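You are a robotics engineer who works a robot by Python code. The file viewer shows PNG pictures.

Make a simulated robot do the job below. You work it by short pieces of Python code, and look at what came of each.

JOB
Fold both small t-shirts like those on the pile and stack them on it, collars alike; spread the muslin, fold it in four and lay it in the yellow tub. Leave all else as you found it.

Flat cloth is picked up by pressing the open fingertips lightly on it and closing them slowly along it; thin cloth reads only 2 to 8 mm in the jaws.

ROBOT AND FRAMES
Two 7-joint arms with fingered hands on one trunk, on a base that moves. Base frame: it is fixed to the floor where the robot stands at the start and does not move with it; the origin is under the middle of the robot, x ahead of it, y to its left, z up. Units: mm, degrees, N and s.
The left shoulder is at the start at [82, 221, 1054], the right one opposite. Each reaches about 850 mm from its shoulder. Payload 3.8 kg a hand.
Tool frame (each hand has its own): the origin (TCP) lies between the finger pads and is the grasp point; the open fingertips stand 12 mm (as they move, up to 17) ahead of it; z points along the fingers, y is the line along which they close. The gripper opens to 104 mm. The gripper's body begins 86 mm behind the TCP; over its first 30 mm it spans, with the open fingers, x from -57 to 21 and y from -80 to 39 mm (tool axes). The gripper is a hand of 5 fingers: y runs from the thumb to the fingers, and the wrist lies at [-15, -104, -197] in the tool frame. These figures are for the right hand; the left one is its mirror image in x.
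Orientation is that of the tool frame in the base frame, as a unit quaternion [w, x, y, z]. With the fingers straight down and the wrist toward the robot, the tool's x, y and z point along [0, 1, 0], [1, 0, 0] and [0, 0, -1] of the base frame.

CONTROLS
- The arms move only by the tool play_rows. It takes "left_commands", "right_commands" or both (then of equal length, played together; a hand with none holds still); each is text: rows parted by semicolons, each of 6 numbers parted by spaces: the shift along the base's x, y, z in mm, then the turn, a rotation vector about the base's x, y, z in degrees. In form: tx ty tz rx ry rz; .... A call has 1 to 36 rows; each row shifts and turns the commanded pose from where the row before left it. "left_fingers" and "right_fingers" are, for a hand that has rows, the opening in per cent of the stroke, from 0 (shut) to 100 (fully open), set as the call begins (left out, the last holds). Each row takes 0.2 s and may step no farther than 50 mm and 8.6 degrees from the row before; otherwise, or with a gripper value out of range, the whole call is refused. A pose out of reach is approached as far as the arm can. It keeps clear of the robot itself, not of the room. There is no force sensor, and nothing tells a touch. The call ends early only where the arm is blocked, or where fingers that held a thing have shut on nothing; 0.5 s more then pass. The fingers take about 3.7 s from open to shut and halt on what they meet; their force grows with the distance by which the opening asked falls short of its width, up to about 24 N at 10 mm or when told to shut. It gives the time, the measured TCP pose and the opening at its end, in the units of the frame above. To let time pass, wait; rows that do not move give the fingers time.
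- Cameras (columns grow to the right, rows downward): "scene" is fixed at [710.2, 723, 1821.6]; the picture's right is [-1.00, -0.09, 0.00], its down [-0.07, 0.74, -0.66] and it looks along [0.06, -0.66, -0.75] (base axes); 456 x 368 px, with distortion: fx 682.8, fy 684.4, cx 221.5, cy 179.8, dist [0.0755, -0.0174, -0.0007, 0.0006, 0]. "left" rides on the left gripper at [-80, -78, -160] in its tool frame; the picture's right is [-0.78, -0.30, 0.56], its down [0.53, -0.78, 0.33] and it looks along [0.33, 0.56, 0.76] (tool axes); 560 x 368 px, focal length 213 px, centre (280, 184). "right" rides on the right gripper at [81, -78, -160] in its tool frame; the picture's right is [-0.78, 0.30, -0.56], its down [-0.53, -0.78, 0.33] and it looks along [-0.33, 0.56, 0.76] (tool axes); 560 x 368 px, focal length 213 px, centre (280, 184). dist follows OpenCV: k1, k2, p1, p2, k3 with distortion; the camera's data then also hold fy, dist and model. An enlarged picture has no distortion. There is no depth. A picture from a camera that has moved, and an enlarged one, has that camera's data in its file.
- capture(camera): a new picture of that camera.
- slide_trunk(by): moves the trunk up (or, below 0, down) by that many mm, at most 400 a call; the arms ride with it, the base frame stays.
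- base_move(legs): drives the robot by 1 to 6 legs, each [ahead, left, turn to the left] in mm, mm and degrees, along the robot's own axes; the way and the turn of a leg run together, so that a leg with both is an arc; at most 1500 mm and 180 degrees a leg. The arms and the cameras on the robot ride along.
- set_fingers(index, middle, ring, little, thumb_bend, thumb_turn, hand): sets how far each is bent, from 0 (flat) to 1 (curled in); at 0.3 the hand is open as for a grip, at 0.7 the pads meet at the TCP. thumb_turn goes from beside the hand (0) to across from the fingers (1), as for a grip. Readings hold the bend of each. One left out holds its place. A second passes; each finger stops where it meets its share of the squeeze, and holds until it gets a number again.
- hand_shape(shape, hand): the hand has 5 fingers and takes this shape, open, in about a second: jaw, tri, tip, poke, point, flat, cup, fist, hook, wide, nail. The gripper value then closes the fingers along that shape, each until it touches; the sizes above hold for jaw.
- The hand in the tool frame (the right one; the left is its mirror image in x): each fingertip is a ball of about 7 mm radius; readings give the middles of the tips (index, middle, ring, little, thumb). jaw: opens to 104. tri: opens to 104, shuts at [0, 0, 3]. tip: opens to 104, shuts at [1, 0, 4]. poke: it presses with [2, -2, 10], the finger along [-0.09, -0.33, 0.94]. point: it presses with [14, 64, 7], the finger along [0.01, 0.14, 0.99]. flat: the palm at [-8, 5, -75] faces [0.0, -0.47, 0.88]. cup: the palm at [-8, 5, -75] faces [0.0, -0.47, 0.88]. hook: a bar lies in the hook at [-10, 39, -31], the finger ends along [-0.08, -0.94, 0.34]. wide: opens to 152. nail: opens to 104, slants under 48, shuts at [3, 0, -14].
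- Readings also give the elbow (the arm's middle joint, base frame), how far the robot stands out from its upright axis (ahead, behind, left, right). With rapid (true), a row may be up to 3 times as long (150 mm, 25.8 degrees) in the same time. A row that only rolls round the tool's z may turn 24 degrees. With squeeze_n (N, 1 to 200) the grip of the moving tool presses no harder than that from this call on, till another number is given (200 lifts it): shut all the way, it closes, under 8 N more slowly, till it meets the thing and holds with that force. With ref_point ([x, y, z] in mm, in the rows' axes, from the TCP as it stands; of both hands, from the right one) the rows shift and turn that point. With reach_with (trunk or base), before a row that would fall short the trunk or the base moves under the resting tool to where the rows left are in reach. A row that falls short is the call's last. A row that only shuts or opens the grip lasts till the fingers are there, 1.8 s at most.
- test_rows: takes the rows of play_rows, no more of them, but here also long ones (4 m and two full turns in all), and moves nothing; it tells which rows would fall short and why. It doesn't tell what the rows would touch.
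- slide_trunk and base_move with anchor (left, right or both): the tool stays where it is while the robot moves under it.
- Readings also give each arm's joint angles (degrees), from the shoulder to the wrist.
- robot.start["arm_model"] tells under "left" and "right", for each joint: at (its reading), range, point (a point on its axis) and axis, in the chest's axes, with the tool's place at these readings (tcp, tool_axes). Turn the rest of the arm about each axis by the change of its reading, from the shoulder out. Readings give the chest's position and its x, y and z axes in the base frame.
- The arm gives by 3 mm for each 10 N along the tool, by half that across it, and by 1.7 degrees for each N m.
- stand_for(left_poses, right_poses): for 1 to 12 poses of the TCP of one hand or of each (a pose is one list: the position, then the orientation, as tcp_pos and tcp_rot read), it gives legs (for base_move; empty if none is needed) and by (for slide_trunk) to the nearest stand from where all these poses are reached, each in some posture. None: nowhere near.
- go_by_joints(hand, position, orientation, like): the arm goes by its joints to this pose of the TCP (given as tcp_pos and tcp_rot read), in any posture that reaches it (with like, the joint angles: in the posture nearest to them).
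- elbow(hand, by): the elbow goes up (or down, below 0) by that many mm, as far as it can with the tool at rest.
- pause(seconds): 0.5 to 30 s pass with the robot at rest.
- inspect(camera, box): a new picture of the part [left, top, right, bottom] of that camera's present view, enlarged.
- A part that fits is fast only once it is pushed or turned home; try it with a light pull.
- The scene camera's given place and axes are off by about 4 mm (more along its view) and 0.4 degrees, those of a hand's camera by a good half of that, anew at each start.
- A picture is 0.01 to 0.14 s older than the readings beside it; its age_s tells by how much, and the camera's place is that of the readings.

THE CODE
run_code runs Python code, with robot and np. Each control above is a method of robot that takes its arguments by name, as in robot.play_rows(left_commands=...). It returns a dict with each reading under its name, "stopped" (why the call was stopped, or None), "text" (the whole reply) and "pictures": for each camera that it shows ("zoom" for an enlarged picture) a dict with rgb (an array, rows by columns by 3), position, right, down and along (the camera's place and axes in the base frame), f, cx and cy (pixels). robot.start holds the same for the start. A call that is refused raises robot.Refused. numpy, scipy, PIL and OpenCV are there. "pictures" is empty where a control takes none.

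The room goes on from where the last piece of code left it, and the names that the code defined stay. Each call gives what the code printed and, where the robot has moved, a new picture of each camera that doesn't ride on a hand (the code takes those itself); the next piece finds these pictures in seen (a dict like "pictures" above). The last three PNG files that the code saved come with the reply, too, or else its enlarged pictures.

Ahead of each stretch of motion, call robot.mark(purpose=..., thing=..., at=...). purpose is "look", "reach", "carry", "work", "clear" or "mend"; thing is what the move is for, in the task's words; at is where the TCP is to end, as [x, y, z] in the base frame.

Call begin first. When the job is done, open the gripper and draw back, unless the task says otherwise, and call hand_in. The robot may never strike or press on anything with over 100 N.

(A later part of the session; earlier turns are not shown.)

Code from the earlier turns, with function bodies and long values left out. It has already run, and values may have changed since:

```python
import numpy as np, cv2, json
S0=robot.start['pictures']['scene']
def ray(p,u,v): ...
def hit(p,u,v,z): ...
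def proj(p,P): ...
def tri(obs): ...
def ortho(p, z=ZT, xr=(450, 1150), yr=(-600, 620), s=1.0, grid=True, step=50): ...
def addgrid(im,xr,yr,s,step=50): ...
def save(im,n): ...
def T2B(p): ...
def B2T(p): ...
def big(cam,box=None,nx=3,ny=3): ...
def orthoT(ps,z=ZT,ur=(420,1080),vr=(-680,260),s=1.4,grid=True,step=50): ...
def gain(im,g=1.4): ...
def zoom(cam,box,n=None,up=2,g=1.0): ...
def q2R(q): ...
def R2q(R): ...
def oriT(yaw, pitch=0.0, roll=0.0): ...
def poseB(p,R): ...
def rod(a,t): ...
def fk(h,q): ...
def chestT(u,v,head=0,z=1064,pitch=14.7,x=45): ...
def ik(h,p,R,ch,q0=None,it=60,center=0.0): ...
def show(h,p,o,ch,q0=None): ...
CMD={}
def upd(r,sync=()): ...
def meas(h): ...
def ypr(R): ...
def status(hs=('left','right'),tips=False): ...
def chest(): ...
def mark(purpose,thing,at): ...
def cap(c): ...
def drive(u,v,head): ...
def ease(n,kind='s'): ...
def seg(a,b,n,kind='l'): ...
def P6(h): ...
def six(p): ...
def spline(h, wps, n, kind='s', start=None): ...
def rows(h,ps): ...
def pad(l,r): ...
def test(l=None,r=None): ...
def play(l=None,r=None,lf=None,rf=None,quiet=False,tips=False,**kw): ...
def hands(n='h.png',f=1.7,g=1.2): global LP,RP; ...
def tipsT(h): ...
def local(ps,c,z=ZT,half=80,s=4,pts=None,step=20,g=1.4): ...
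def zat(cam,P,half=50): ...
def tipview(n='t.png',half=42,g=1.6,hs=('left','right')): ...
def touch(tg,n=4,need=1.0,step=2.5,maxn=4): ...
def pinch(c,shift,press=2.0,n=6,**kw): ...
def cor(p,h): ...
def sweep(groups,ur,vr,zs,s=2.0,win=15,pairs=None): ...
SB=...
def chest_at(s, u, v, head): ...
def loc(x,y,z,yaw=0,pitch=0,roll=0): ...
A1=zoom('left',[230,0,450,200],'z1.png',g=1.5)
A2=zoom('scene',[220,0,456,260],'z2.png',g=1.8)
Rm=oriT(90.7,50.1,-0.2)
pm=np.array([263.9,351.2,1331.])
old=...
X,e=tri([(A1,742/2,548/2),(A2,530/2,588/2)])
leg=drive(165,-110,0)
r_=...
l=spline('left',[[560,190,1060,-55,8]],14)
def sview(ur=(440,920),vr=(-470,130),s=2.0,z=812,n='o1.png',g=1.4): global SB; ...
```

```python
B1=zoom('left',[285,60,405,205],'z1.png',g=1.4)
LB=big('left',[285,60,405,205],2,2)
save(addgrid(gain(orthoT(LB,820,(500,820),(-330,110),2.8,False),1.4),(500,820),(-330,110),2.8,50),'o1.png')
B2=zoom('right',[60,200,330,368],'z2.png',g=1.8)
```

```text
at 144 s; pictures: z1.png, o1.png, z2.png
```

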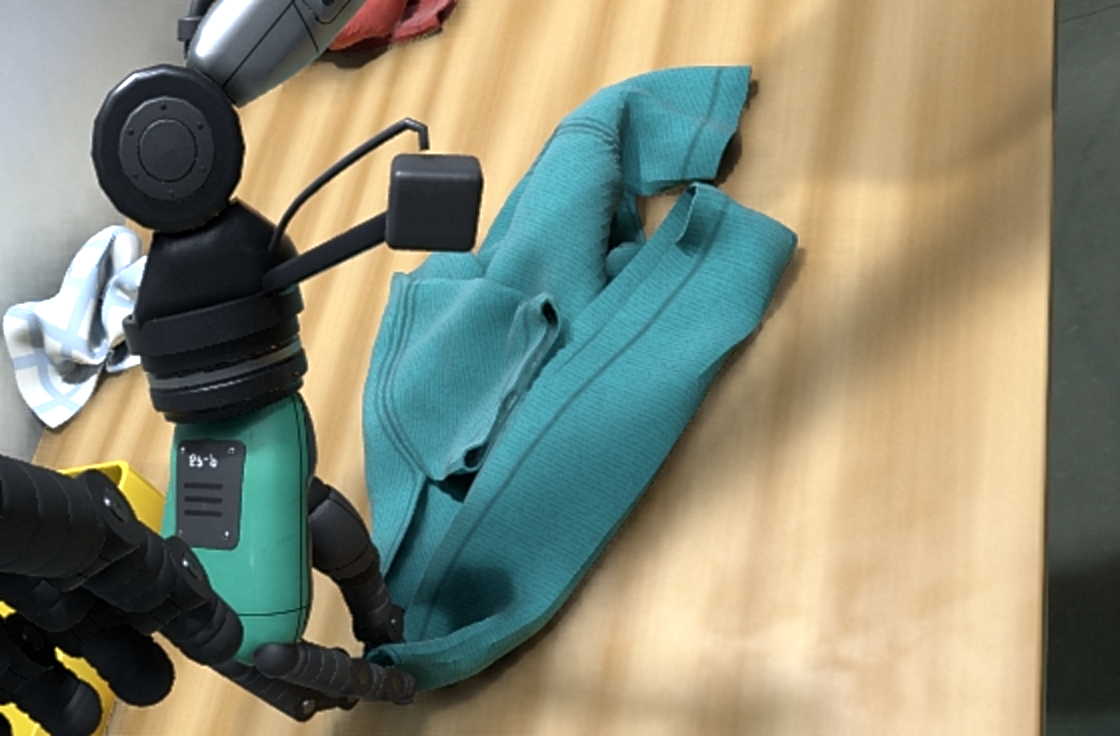

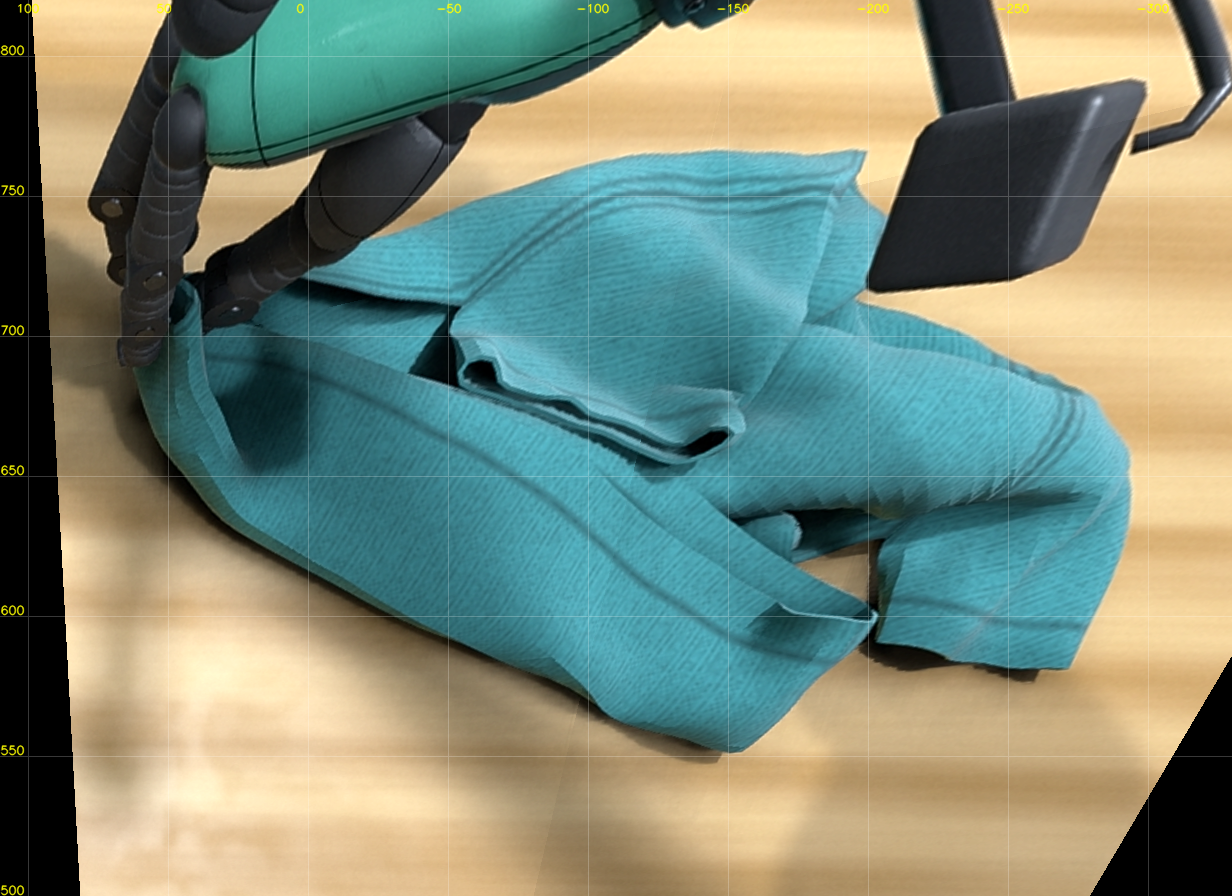

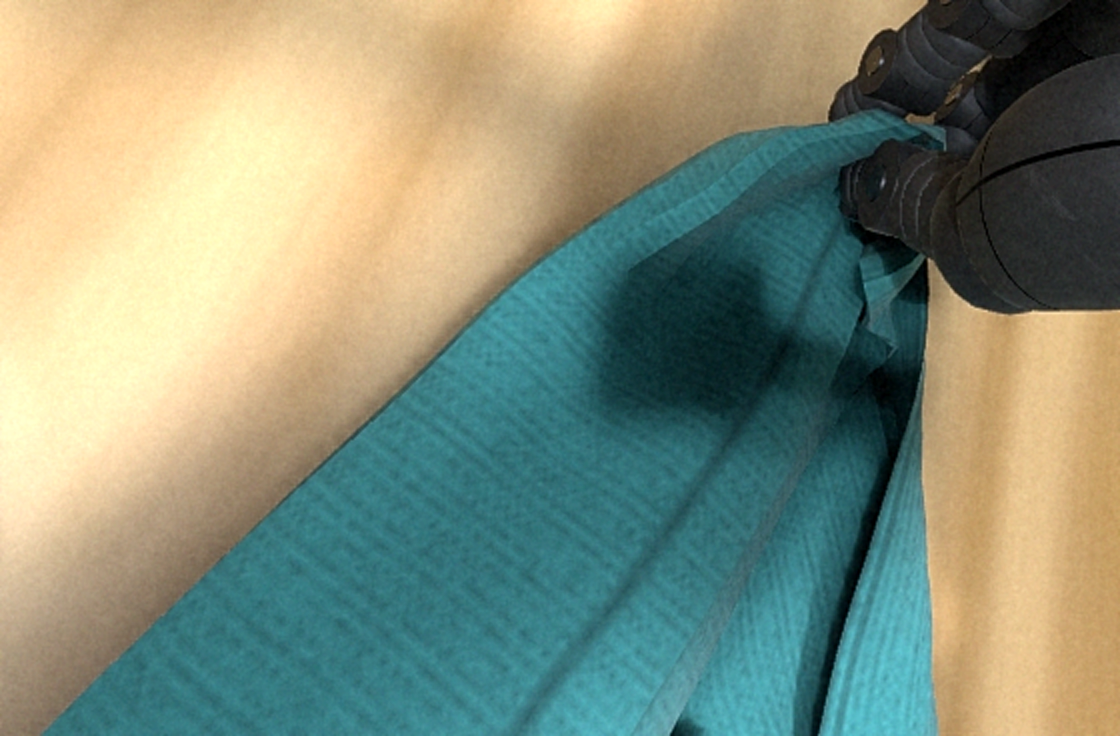

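```python
mark('mend','teal t-shirt, spread again',[825,-95,865])
upd(robot.slide_trunk(by=-70,anchor='both'),('left','right')); status()
r_=spline('right',[[755,30,880,70,3],[810,-40,880,55,5],[828,-100,862,42,5]],14)
l=spline('left',[[545,0,985,-55,0]],14)
t=test(l,r_)
if t['text'].startswith('every'):
    play(l,r_); hands(g=1.3); sview()
```

```text
t 145.4 stopped None base [ 162. -107.] 0.0 chest [ 177. -110. 1148.] [-220.0, 236.0]
  left [ 559.8  190.6 1060.6] [-55.1   8.    0.2] dev [0. 0. 0.] w 72.5 q [ 75. 102. -52. 122. 127. -63. -36.] elb [ 190.  403. 1174.]
  right [692.2  65.9 832.4] [81.8  0.4  0.1] dev [0. 0. 0.] w 0.0 q [ 70.  -3. -64.  59.  71. -63. -32.] elb [ 478. -290. 1014.]
left 14 max step 18.3 mm 0.7 deg
right 14 max step 22.7 mm 3.7 deg
every row is in reach
left fingertips at the last pose, as now bent (base frame): [[554.0, 116.0, 981.0], [566.0, 128.0, 981.0], [577.0, 142.0, 985.0], [584.0, 154.0, 996.0], [490.0, 176.0, 981.0]]
right fingertips at the last pose, as now bent (base frame): [[820.0, 138.0, 857.0], [835.0, 123.0, 857.0], [847.0, 114.0, 862.0], [860.0, 108.0, 874.0], [821.0, 123.0, 857.0]]
t 148.7 stopped None base [ 162. -107.] 0.0 chest [ 178. -109. 1147.] [-220.0, 236.0]
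  left [ 5.455e+02 -8.000e-01  9.844e+02] [-55.1   0.3  -0.1] dev [ 0.5 -0.8 -0.6] w 72.5 q [ 71.  68. -54. 137.  84. -68.  12.] elb [ 343.  372. 1096.]
  right [ 827.6 -100.9  862.3] [42.4  4.5 -0.3] dev [-0.4 -0.9  0.3] w 0.0 q [ 72.  16. -61.  64.  60. -55.  -3.] elb [ 482. -385. 1028.]
at 149 s; pictures: scene, h.png, o1.png
```

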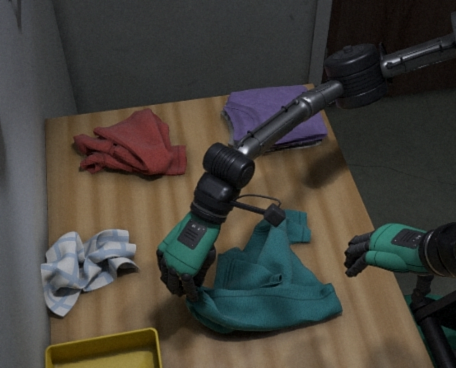

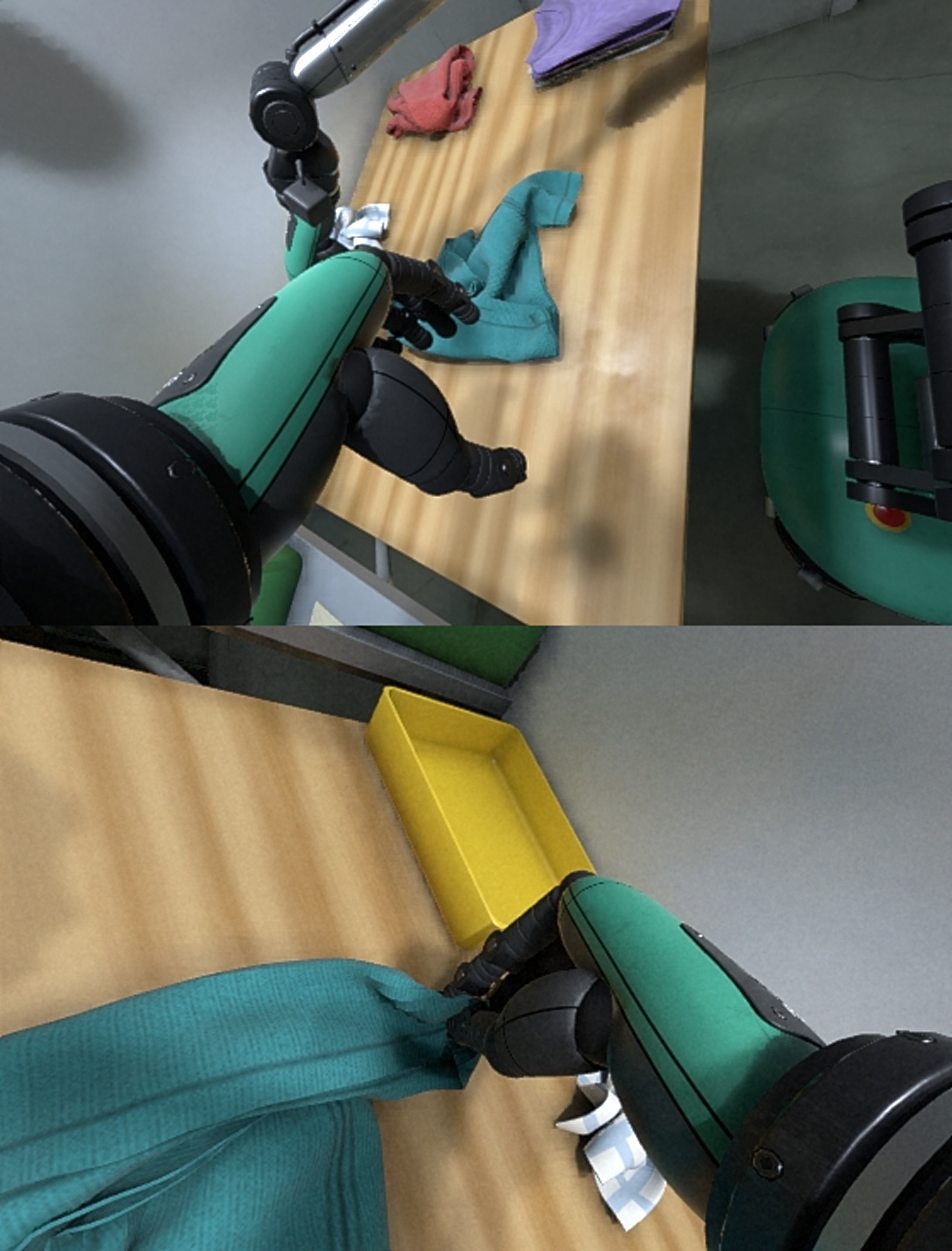

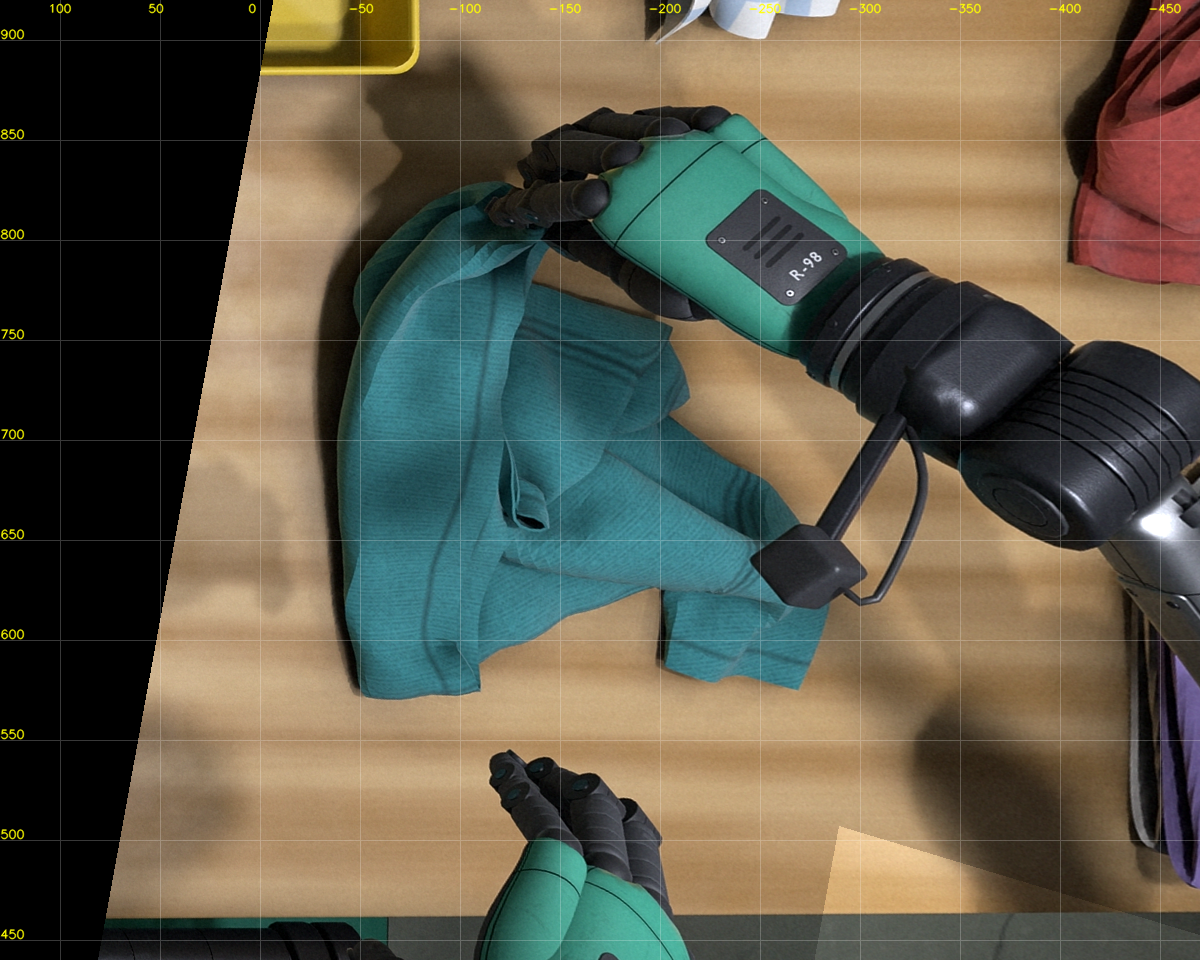

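```python
C1=zat('left',[590,-95,815],22); save(gain(cv2.resize(C1['rgb'],None,fx=1.8,fy=1.8,interpolation=cv2.INTER_CUBIC),1.6),'z1.png')
C2=zat('scene',[590,-95,815],28); save(gain(cv2.resize(C2['rgb'],None,fx=2,fy=2,interpolation=cv2.INTER_CUBIC),1.8),'z2.png')
```

```text
at 149 s; pictures: z1.png, z2.png
```

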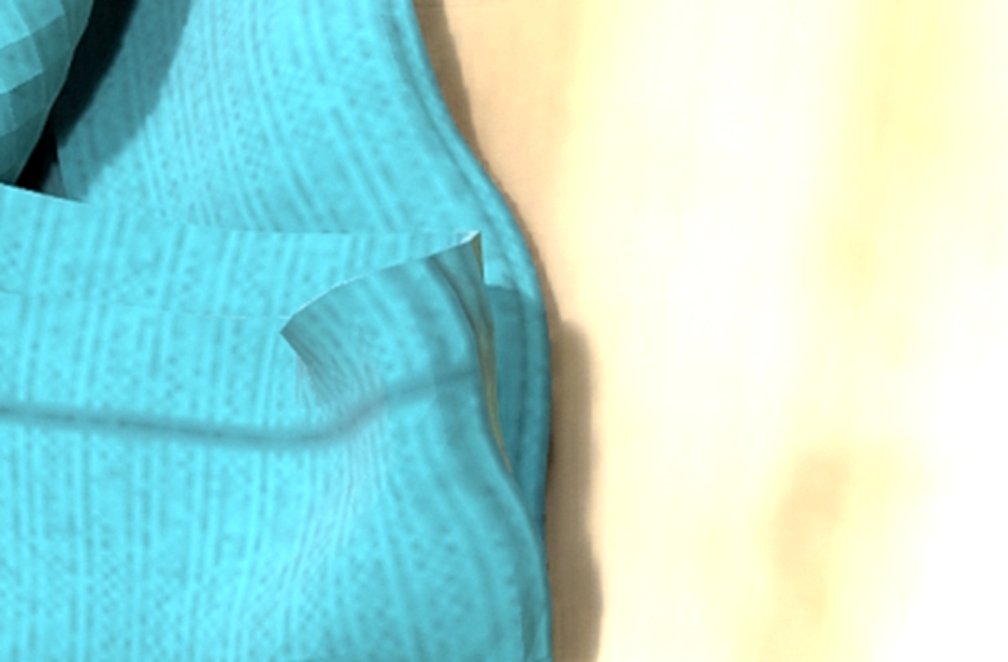

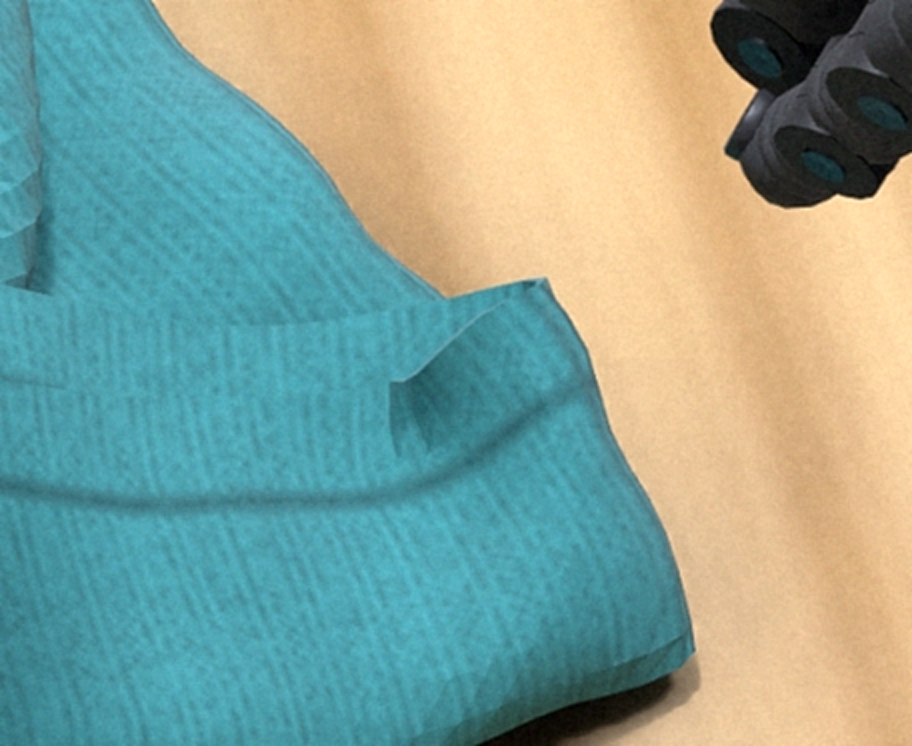

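```python
for n,a,b in (('corner',(479,232),(542,279)),('ridge',(281,331),(392,383)),('stitch',(476,372),(594,385))):
    X,e=tri([(cor(C1,'left'),a[0]/1.8,a[1]/1.8),(C2,b[0]/2,b[1]/2)]); print(n,B2T(X).round(),e)
    print([B2T(hit(cor(C1,'left'),a[0]/1.8,a[1]/1.8,z)).round() for z in (815,830)],[B2T(hit(C2,b[0]/2,b[1]/2,z)).round() for z in (815,830)])
```

```text
corner [582. -95. 835.] [0.7, 0.7]
[array([ 591., -102.,  815.]), array([584., -96., 830.])] [array([ 576., -108.,  815.]), array([580., -99., 830.])]
ridge [605. -83. 834.] [1.0, 1.0]
[array([615., -89., 815.]), array([607., -84., 830.])] [array([600., -96., 815.]), array([604., -87., 830.])]
stitch [580. -79. 835.] [0.7, 0.7]
[array([589., -84., 815.]), array([582., -79., 830.])] [array([574., -91., 815.]), array([578., -82., 830.])]
at 149 s; pictures: none, as the robot has not moved
```

```python
l=spline('left',[[580,-65,900,-20,0],[596,-88,858,-8,0],[596,-88,831,-8,0]],14)
t=test(l,None)
if t['text'].startswith('every'):
    mark('reach','teal t-shirt, second hem corner',[596,-88,831])
    play(l,None,lf=46); tipview('t0.png',50,1.6,('left',))
```

```text
left 14 max step 18.5 mm 5.4 deg
every row is in reach
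left fingertips at the last pose, as now bent (base frame): [[641.0, 77.0, 827.0], [640.0, 94.0, 827.0], [638.0, 111.0, 831.0], [634.0, 124.0, 842.0], [553.0, 71.0, 827.0]]
t 152.0 stopped None base [ 162. -107.] 0.0 chest [ 178. -110. 1148.] [-220.0, 236.0]
  left [596.4 -88.6 830.3] [-7.9  0.1 -0.2] dev [ 0.4 -0.6 -0.7] w 47.6 q [ 63.  36. -78. 124.  26. -86.  73.] elb [ 425.  262. 1000.]
at 152 s; pictures: scene, t0.png
```

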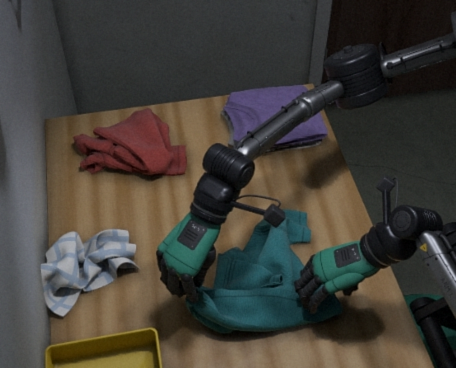

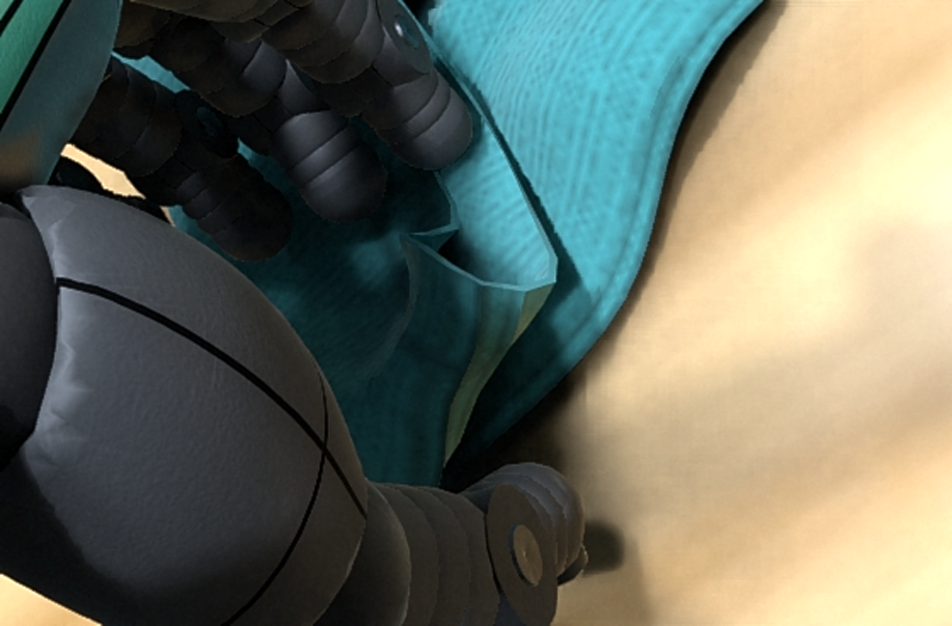

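```python
a=six([596,-90,829,-8,0]); b=six([600,-90,828,-8,0])
play(seg(a,b,8)+[b]*2,None,lf=0,squeeze_n=20,tips=True); tipview('t0.png',50,1.6,('left',))
mark('mend','teal t-shirt, spread again',[590,-80,900])
play(spline('left',[[592,-85,900,-12,0]],5),spline('right',[[820,-125,905,38,5]],5),tips=True); hands(g=1.4)
```

```text
t 154.6 stopped None base [ 162. -107.] 0.0 chest [ 178. -110. 1148.] [-220.0, 236.0]
  left [600.1 -90.6 827.3] [-7.9  0.1 -0.2] dev [ 0.1 -0.6 -0.7] w 0.0 q [ 63.  36. -78. 123.  25. -86.  73.] elb [426. 260. 999.]
    tips [[-6.1, 4.0, 4.0], [10.7, 4.2, 4.4], [28.2, -0.3, -0.1], [41.8, 2.3, -12.2], [0.5, -8.0, 3.3]] [0.69, 0.71, 0.72, 0.72, 0.7, 1.0]
t 156.7 stopped None base [ 162. -107.] 0.0 chest [ 178. -110. 1148.] [-220.0, 236.0]
  left [592.4 -85.9 899.6] [-12.   -0.2  -0.2] dev [ 0.4 -0.9 -0.4] w 0.0 q [ 69.  38. -71. 129.  37. -91.  68.] elb [ 437.  268. 1028.]
    tips [[-7.2, 1.8, 3.8], [10.7, 4.2, 4.4], [28.2, -0.3, -0.1], [41.8, 2.3, -12.2], [1.4, -4.7, 2.9]] [0.7, 0.71, 0.72, 0.72, 0.7, 1.0]
  right [ 820.  -125.4  904.5] [38.4  4.6 -0.2] dev [ 0.  -0.4 -0.5] w 0.0 q [ 74.  21. -59.  73.  58. -61.   5.] elb [ 479. -412. 1037.]
    tips [[7.8, 5.3, 5.3], [-13.7, 0.6, 5.2], [-28.2, -0.1, 0.7], [-41.7, 1.4, -11.5], [-0.6, -7.1, 2.5]] [0.69, 0.71, 0.72, 0.72, 0.7, 1.0]
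at 157 s; pictures: scene, t0.png, h.png
```

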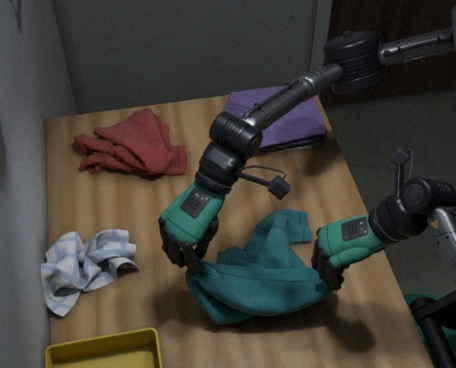

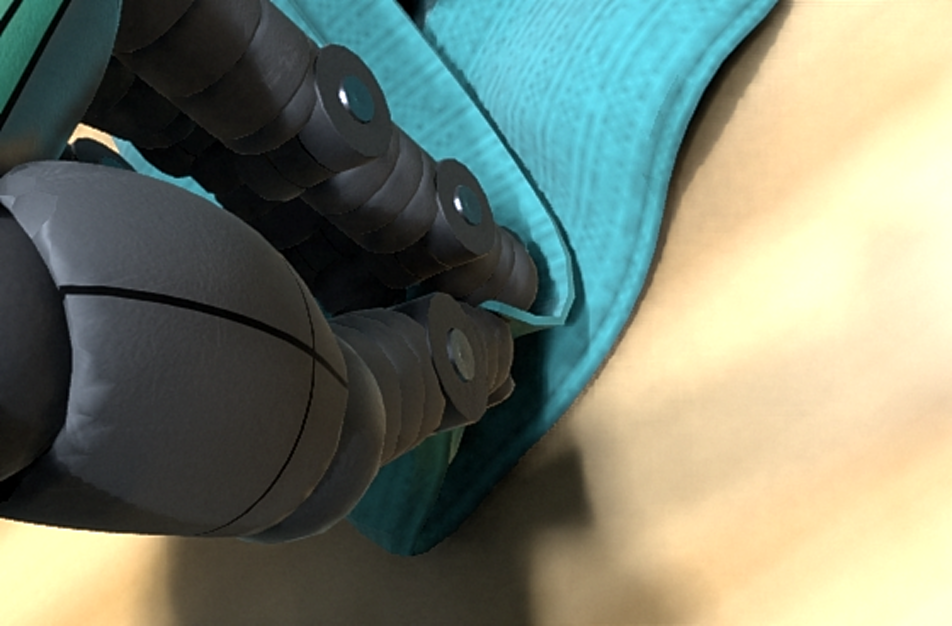

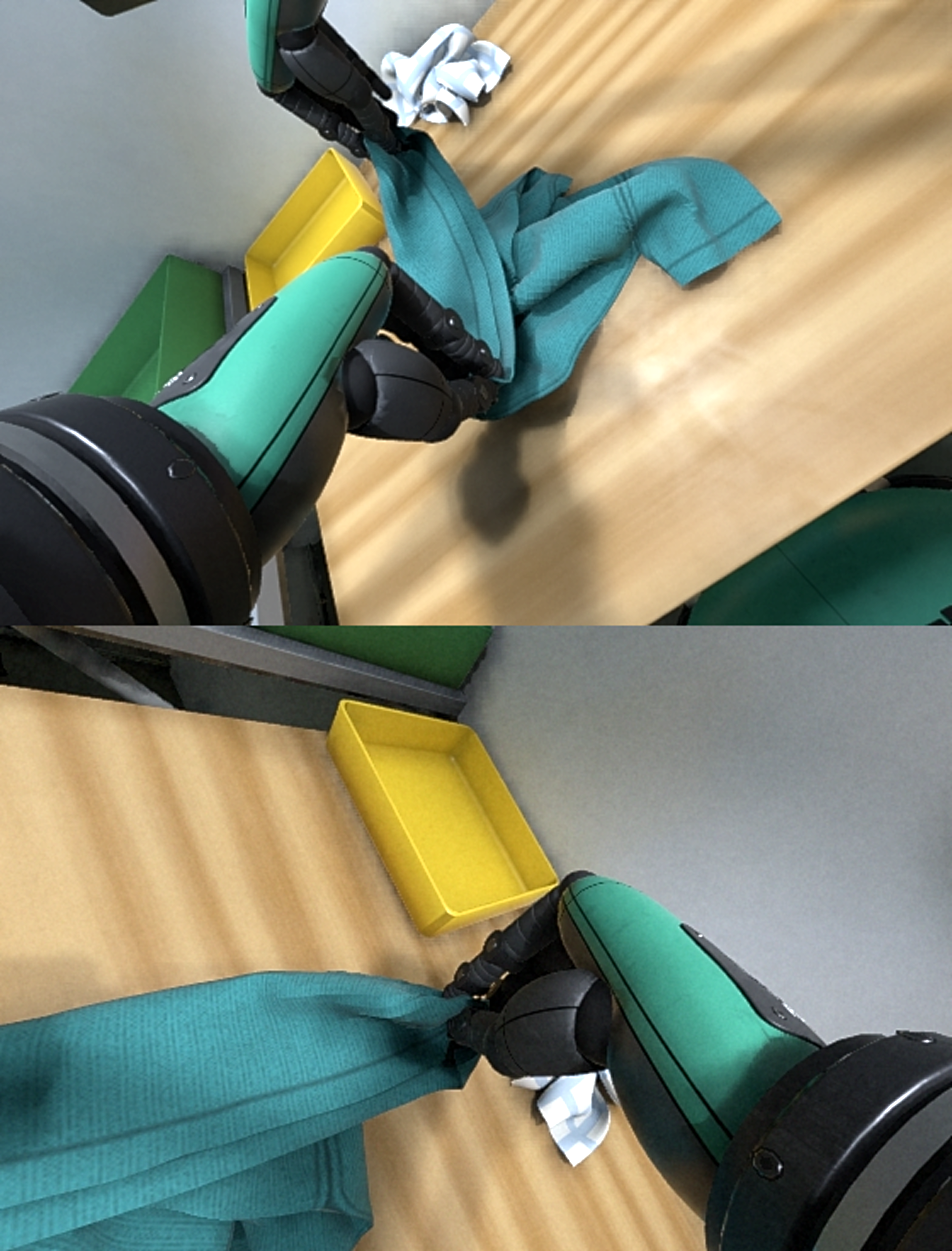

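```python
def pair(keys,n,kind='s'):
    # keys: rows of (cu,cv,z,azimuth of right-minus-left,dist, lyaw,lpitch, ryaw,rpitch)
    from scipy.interpolate import PchipInterpolator
    a,b=P6('left'),P6('right'); d=b[:2]-a[:2]
    K=np.array([[*(a[:3]+b[:3])/2,np.degrees(np.arctan2(d[1],d[0])),np.linalg.norm(d),a[3],a[4],b[3],b[4],b[2]-a[2]]]+[list(k)+[-7]*(10-len(k)) for k in keys],float)
    dd=np.linalg.norm(np.diff(K[:,:3],axis=0),axis=1)+np.abs(np.diff(K[:,3]))*2+np.abs(np.diff(K[:,4]))*.5+2*np.abs(np.diff(K[:,5:9],axis=0)).max(1)+1e-6
    s=np.r_[0,np.cumsum(dd)]/dd.sum(); Q=PchipInterpolator(s,K)(ease(n,kind)); l=[];r=[]
    for k in Q:
        e=np.array([np.cos(np.radians(k[3])),np.sin(np.radians(k[3])),0])*k[4]/2+[0,0,k[9]/2]
        l.append(np.r_[k[:3]-e,k[5],k[6],0]); r.append(np.r_[k[:3]+e,k[7],k[8],0])
    return l,r
l,r_=pair([[690,-130,1070,-40,245,-30,15,28,18],[650,-150,1275,-90,252,-45,35,20,35]],20)
t=test(l,r_)
if t['text'].startswith('every'):
    play(l,r_); upd(robot.pause(seconds=0.5)); hands(g=1.4); zoom('scene',[150,0,456,300],'z1.png',g=1.6)
```

```text
left 20 max step 24.1 mm 3.0 deg
right 20 max step 27.7 mm 2.2 deg
every row is in reach
left fingertips at the last pose, as now bent (base frame): [[632.0, 145.0, 1276.0], [643.0, 160.0, 1277.0], [646.0, 177.0, 1278.0], [648.0, 192.0, 1289.0], [631.0, 155.0, 1273.0]]
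right fingertips at the last pose, as now bent (base frame): [[701.0, -78.0, 1270.0], [711.0, -97.0, 1268.0], [717.0, -111.0, 1271.0], [721.0, -126.0, 1282.0], [698.0, -92.0, 1265.0]]
t 161.4 stopped None base [ 162. -107.] 0.0 chest [ 178. -110. 1148.] [-220.0, 236.0]
  left [ 650.4  -24.7 1277.7] [-44.5  35.1  -0.4] dev [ 0.4 -0.7 -0.8] w 0.0 q [ 89.  49. -33. 115.  82. -69.  19.] elb [ 421.  321. 1133.]
  right [ 650.1 -276.  1270.9] [20.3 34.5 -0.3] dev [ 0.1 -0.  -0.6] w 0.0 q [ 87.  57. -29. 124.  66. -81.  36.] elb [ 390. -568. 1133.]
at 164 s; pictures: scene, h.png, z1.png
```

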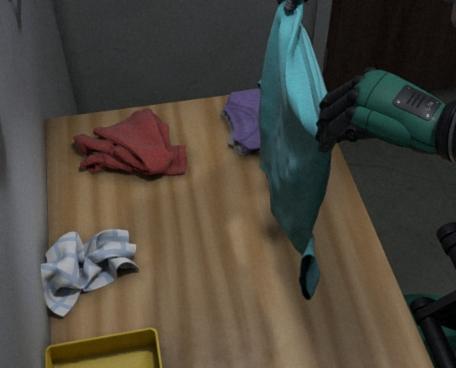

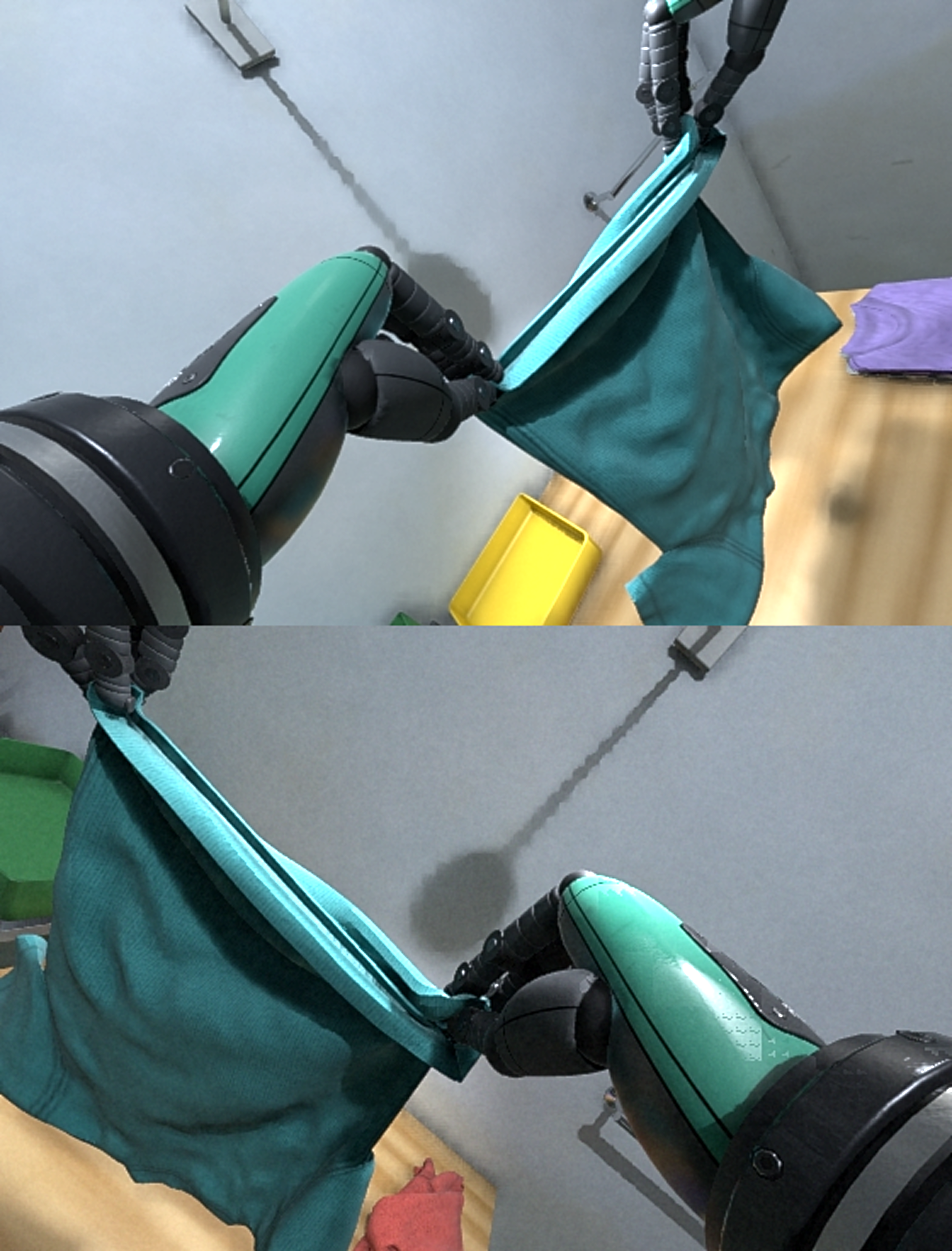

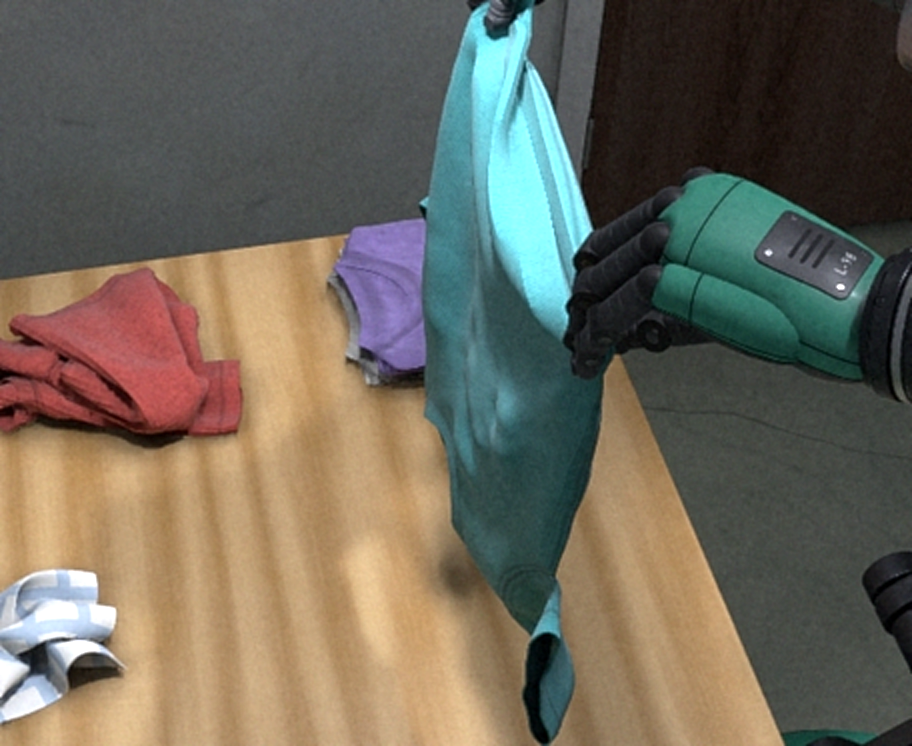

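```python
zoom('left',[360,140,520,368],'z1.png',g=2.2); zoom('right',[0,250,240,368],'z2.png',g=2.4); zoom('right',[30,0,330,290],'z3.png',g=1.6);
```

```text
at 164 s; pictures: z1.png, z2.png, z3.png
```

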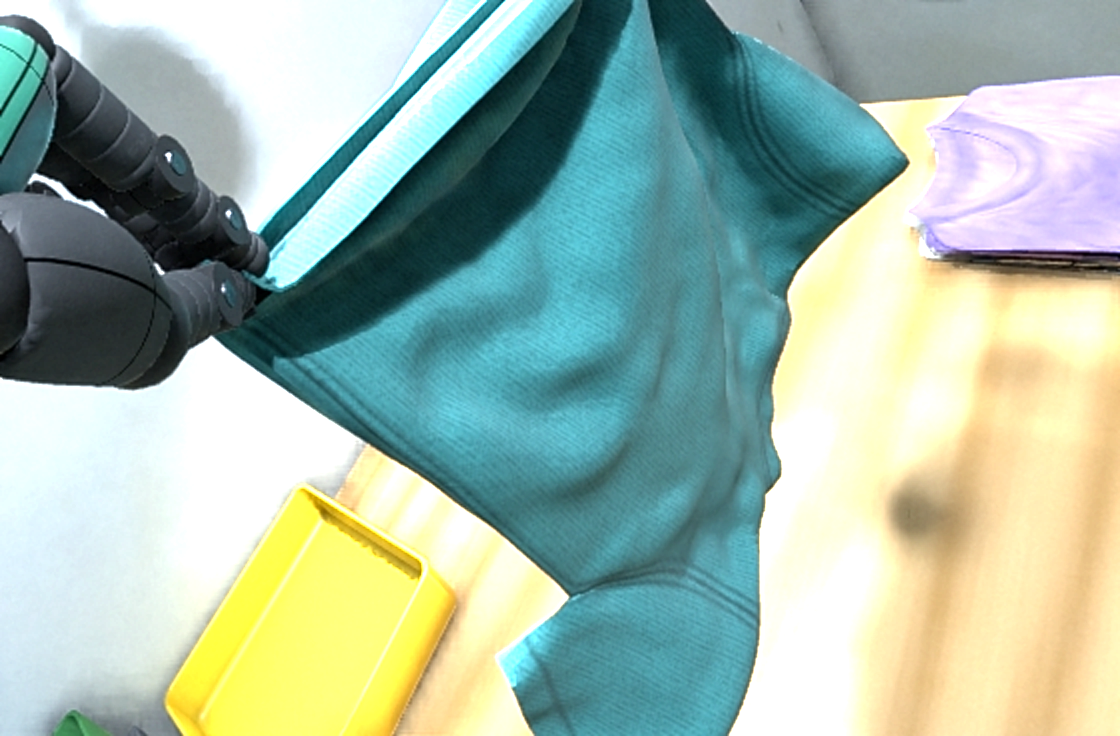

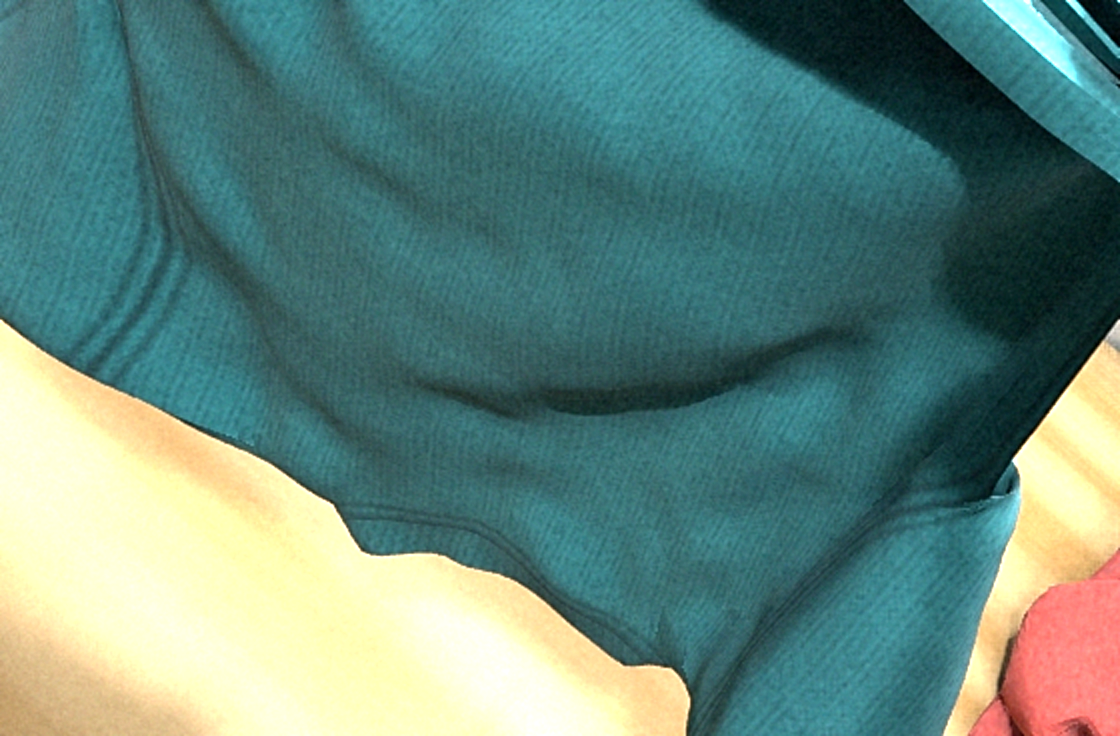

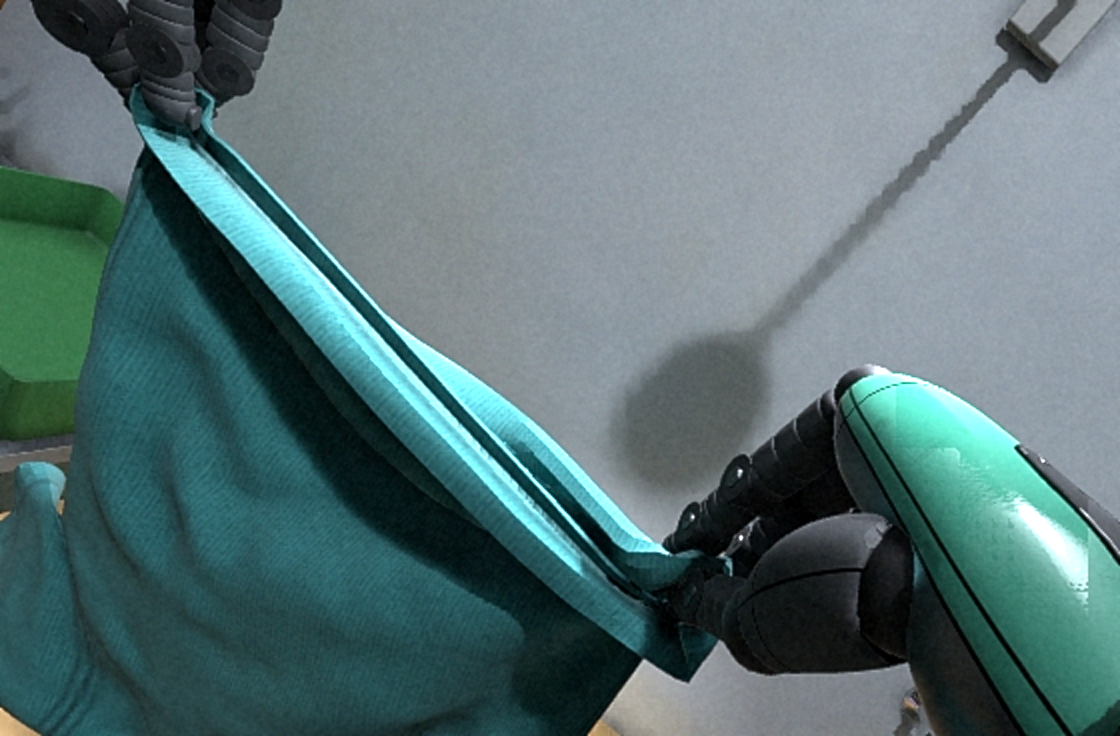

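```python
l1,r1=pair([[540,-175,1235,-90,252,-52,15,40,15],[445,-180,1165,-90,252,-60,-5,52,-5]],14)
save_cmd=dict(CMD); CMD.update(left=(l1[-1][:3],oriT(*l1[-1][3:])),right=(r1[-1][:3],oriT(*r1[-1][3:])))
l2,r2=pair([[560,-180,1085,-90,253,-52,0,42,0],[700,-180,945,-90,254,-45,5,32,5],[790,-180,858,-90,255,-40,10,25,10],[822,-180,838,-90,255,-40,12,25,12]],22)
CMD.update(save_cmd)
t=test(l1+l2,r1+r2)
```

```text
left 36 max step 29.2 mm 3.8 deg
right 36 max step 29.2 mm 4.7 deg
every row is in reach
left fingertips at the last pose, as now bent (base frame): [[805.0, 165.0, 838.0], [815.0, 180.0, 838.0], [817.0, 198.0, 841.0], [822.0, 211.0, 853.0], [802.0, 176.0, 837.0]]
right fingertips at the last pose, as now bent (base frame): [[874.0, -62.0, 830.0], [884.0, -81.0, 829.0], [893.0, -93.0, 834.0], [902.0, -104.0, 846.0], [870.0, -77.0, 830.0]]
at 164 s; pictures: scene
```

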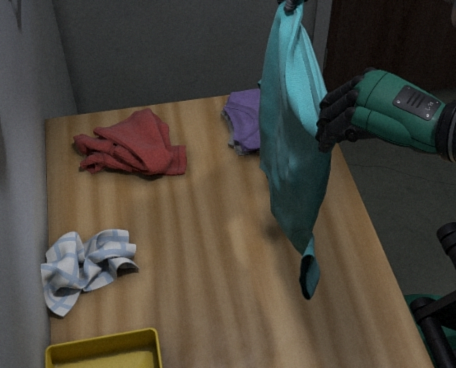

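```python
l1,r1=pair([[520,-175,1250,-90,252,-54,12,44,12],[435,-180,1215,-90,252,-62,-8,54,-8],[425,-180,1160,-90,252,-62,-10,54,-10]],18)
t=test(l1,r1)
if t['text'].startswith('every'):
    mark('mend','teal t-shirt, lay flat',[822,-52,838])
    play(l1,r1); hands(g=1.4); zoom('scene',[260,100,456,368],'z1.png',g=1.6)
```

```text
left 18 max step 20.5 mm 5.1 deg
right 18 max step 20.5 mm 5.4 deg
every row is in reach
left fingertips at the last pose, as now bent (base frame): [[419.0, 58.0, 1159.0], [434.0, 68.0, 1159.0], [444.0, 82.0, 1163.0], [457.0, 89.0, 1175.0], [421.0, 69.0, 1161.0]]
right fingertips at the last pose, as now bent (base frame): [[486.0, -172.0, 1150.0], [504.0, -183.0, 1151.0], [518.0, -189.0, 1156.0], [533.0, -189.0, 1168.0], [490.0, -186.0, 1155.0]]
t 167.9 stopped None base [ 162. -107.] 0.0 chest [ 178. -110. 1148.] [-220.0, 236.0]
  left [ 425.3  -55.8 1163.1] [-61.9  -9.8  -0.3] dev [ 0.3 -1.8 -0.4] w 0.0 q [107.  41. -47. 130. 113. -98.  35.] elb [ 446.  286. 1196.]
  right [ 424.7 -305.8 1155.7] [ 54.1 -10.4  -0.3] dev [-0.3  0.2 -0.8] w 0.0 q [  94.   75.  -32.  136.  125. -100.   17.] elb [ 310. -608. 1161.]
at 169 s; pictures: scene, h.png, z1.png
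```

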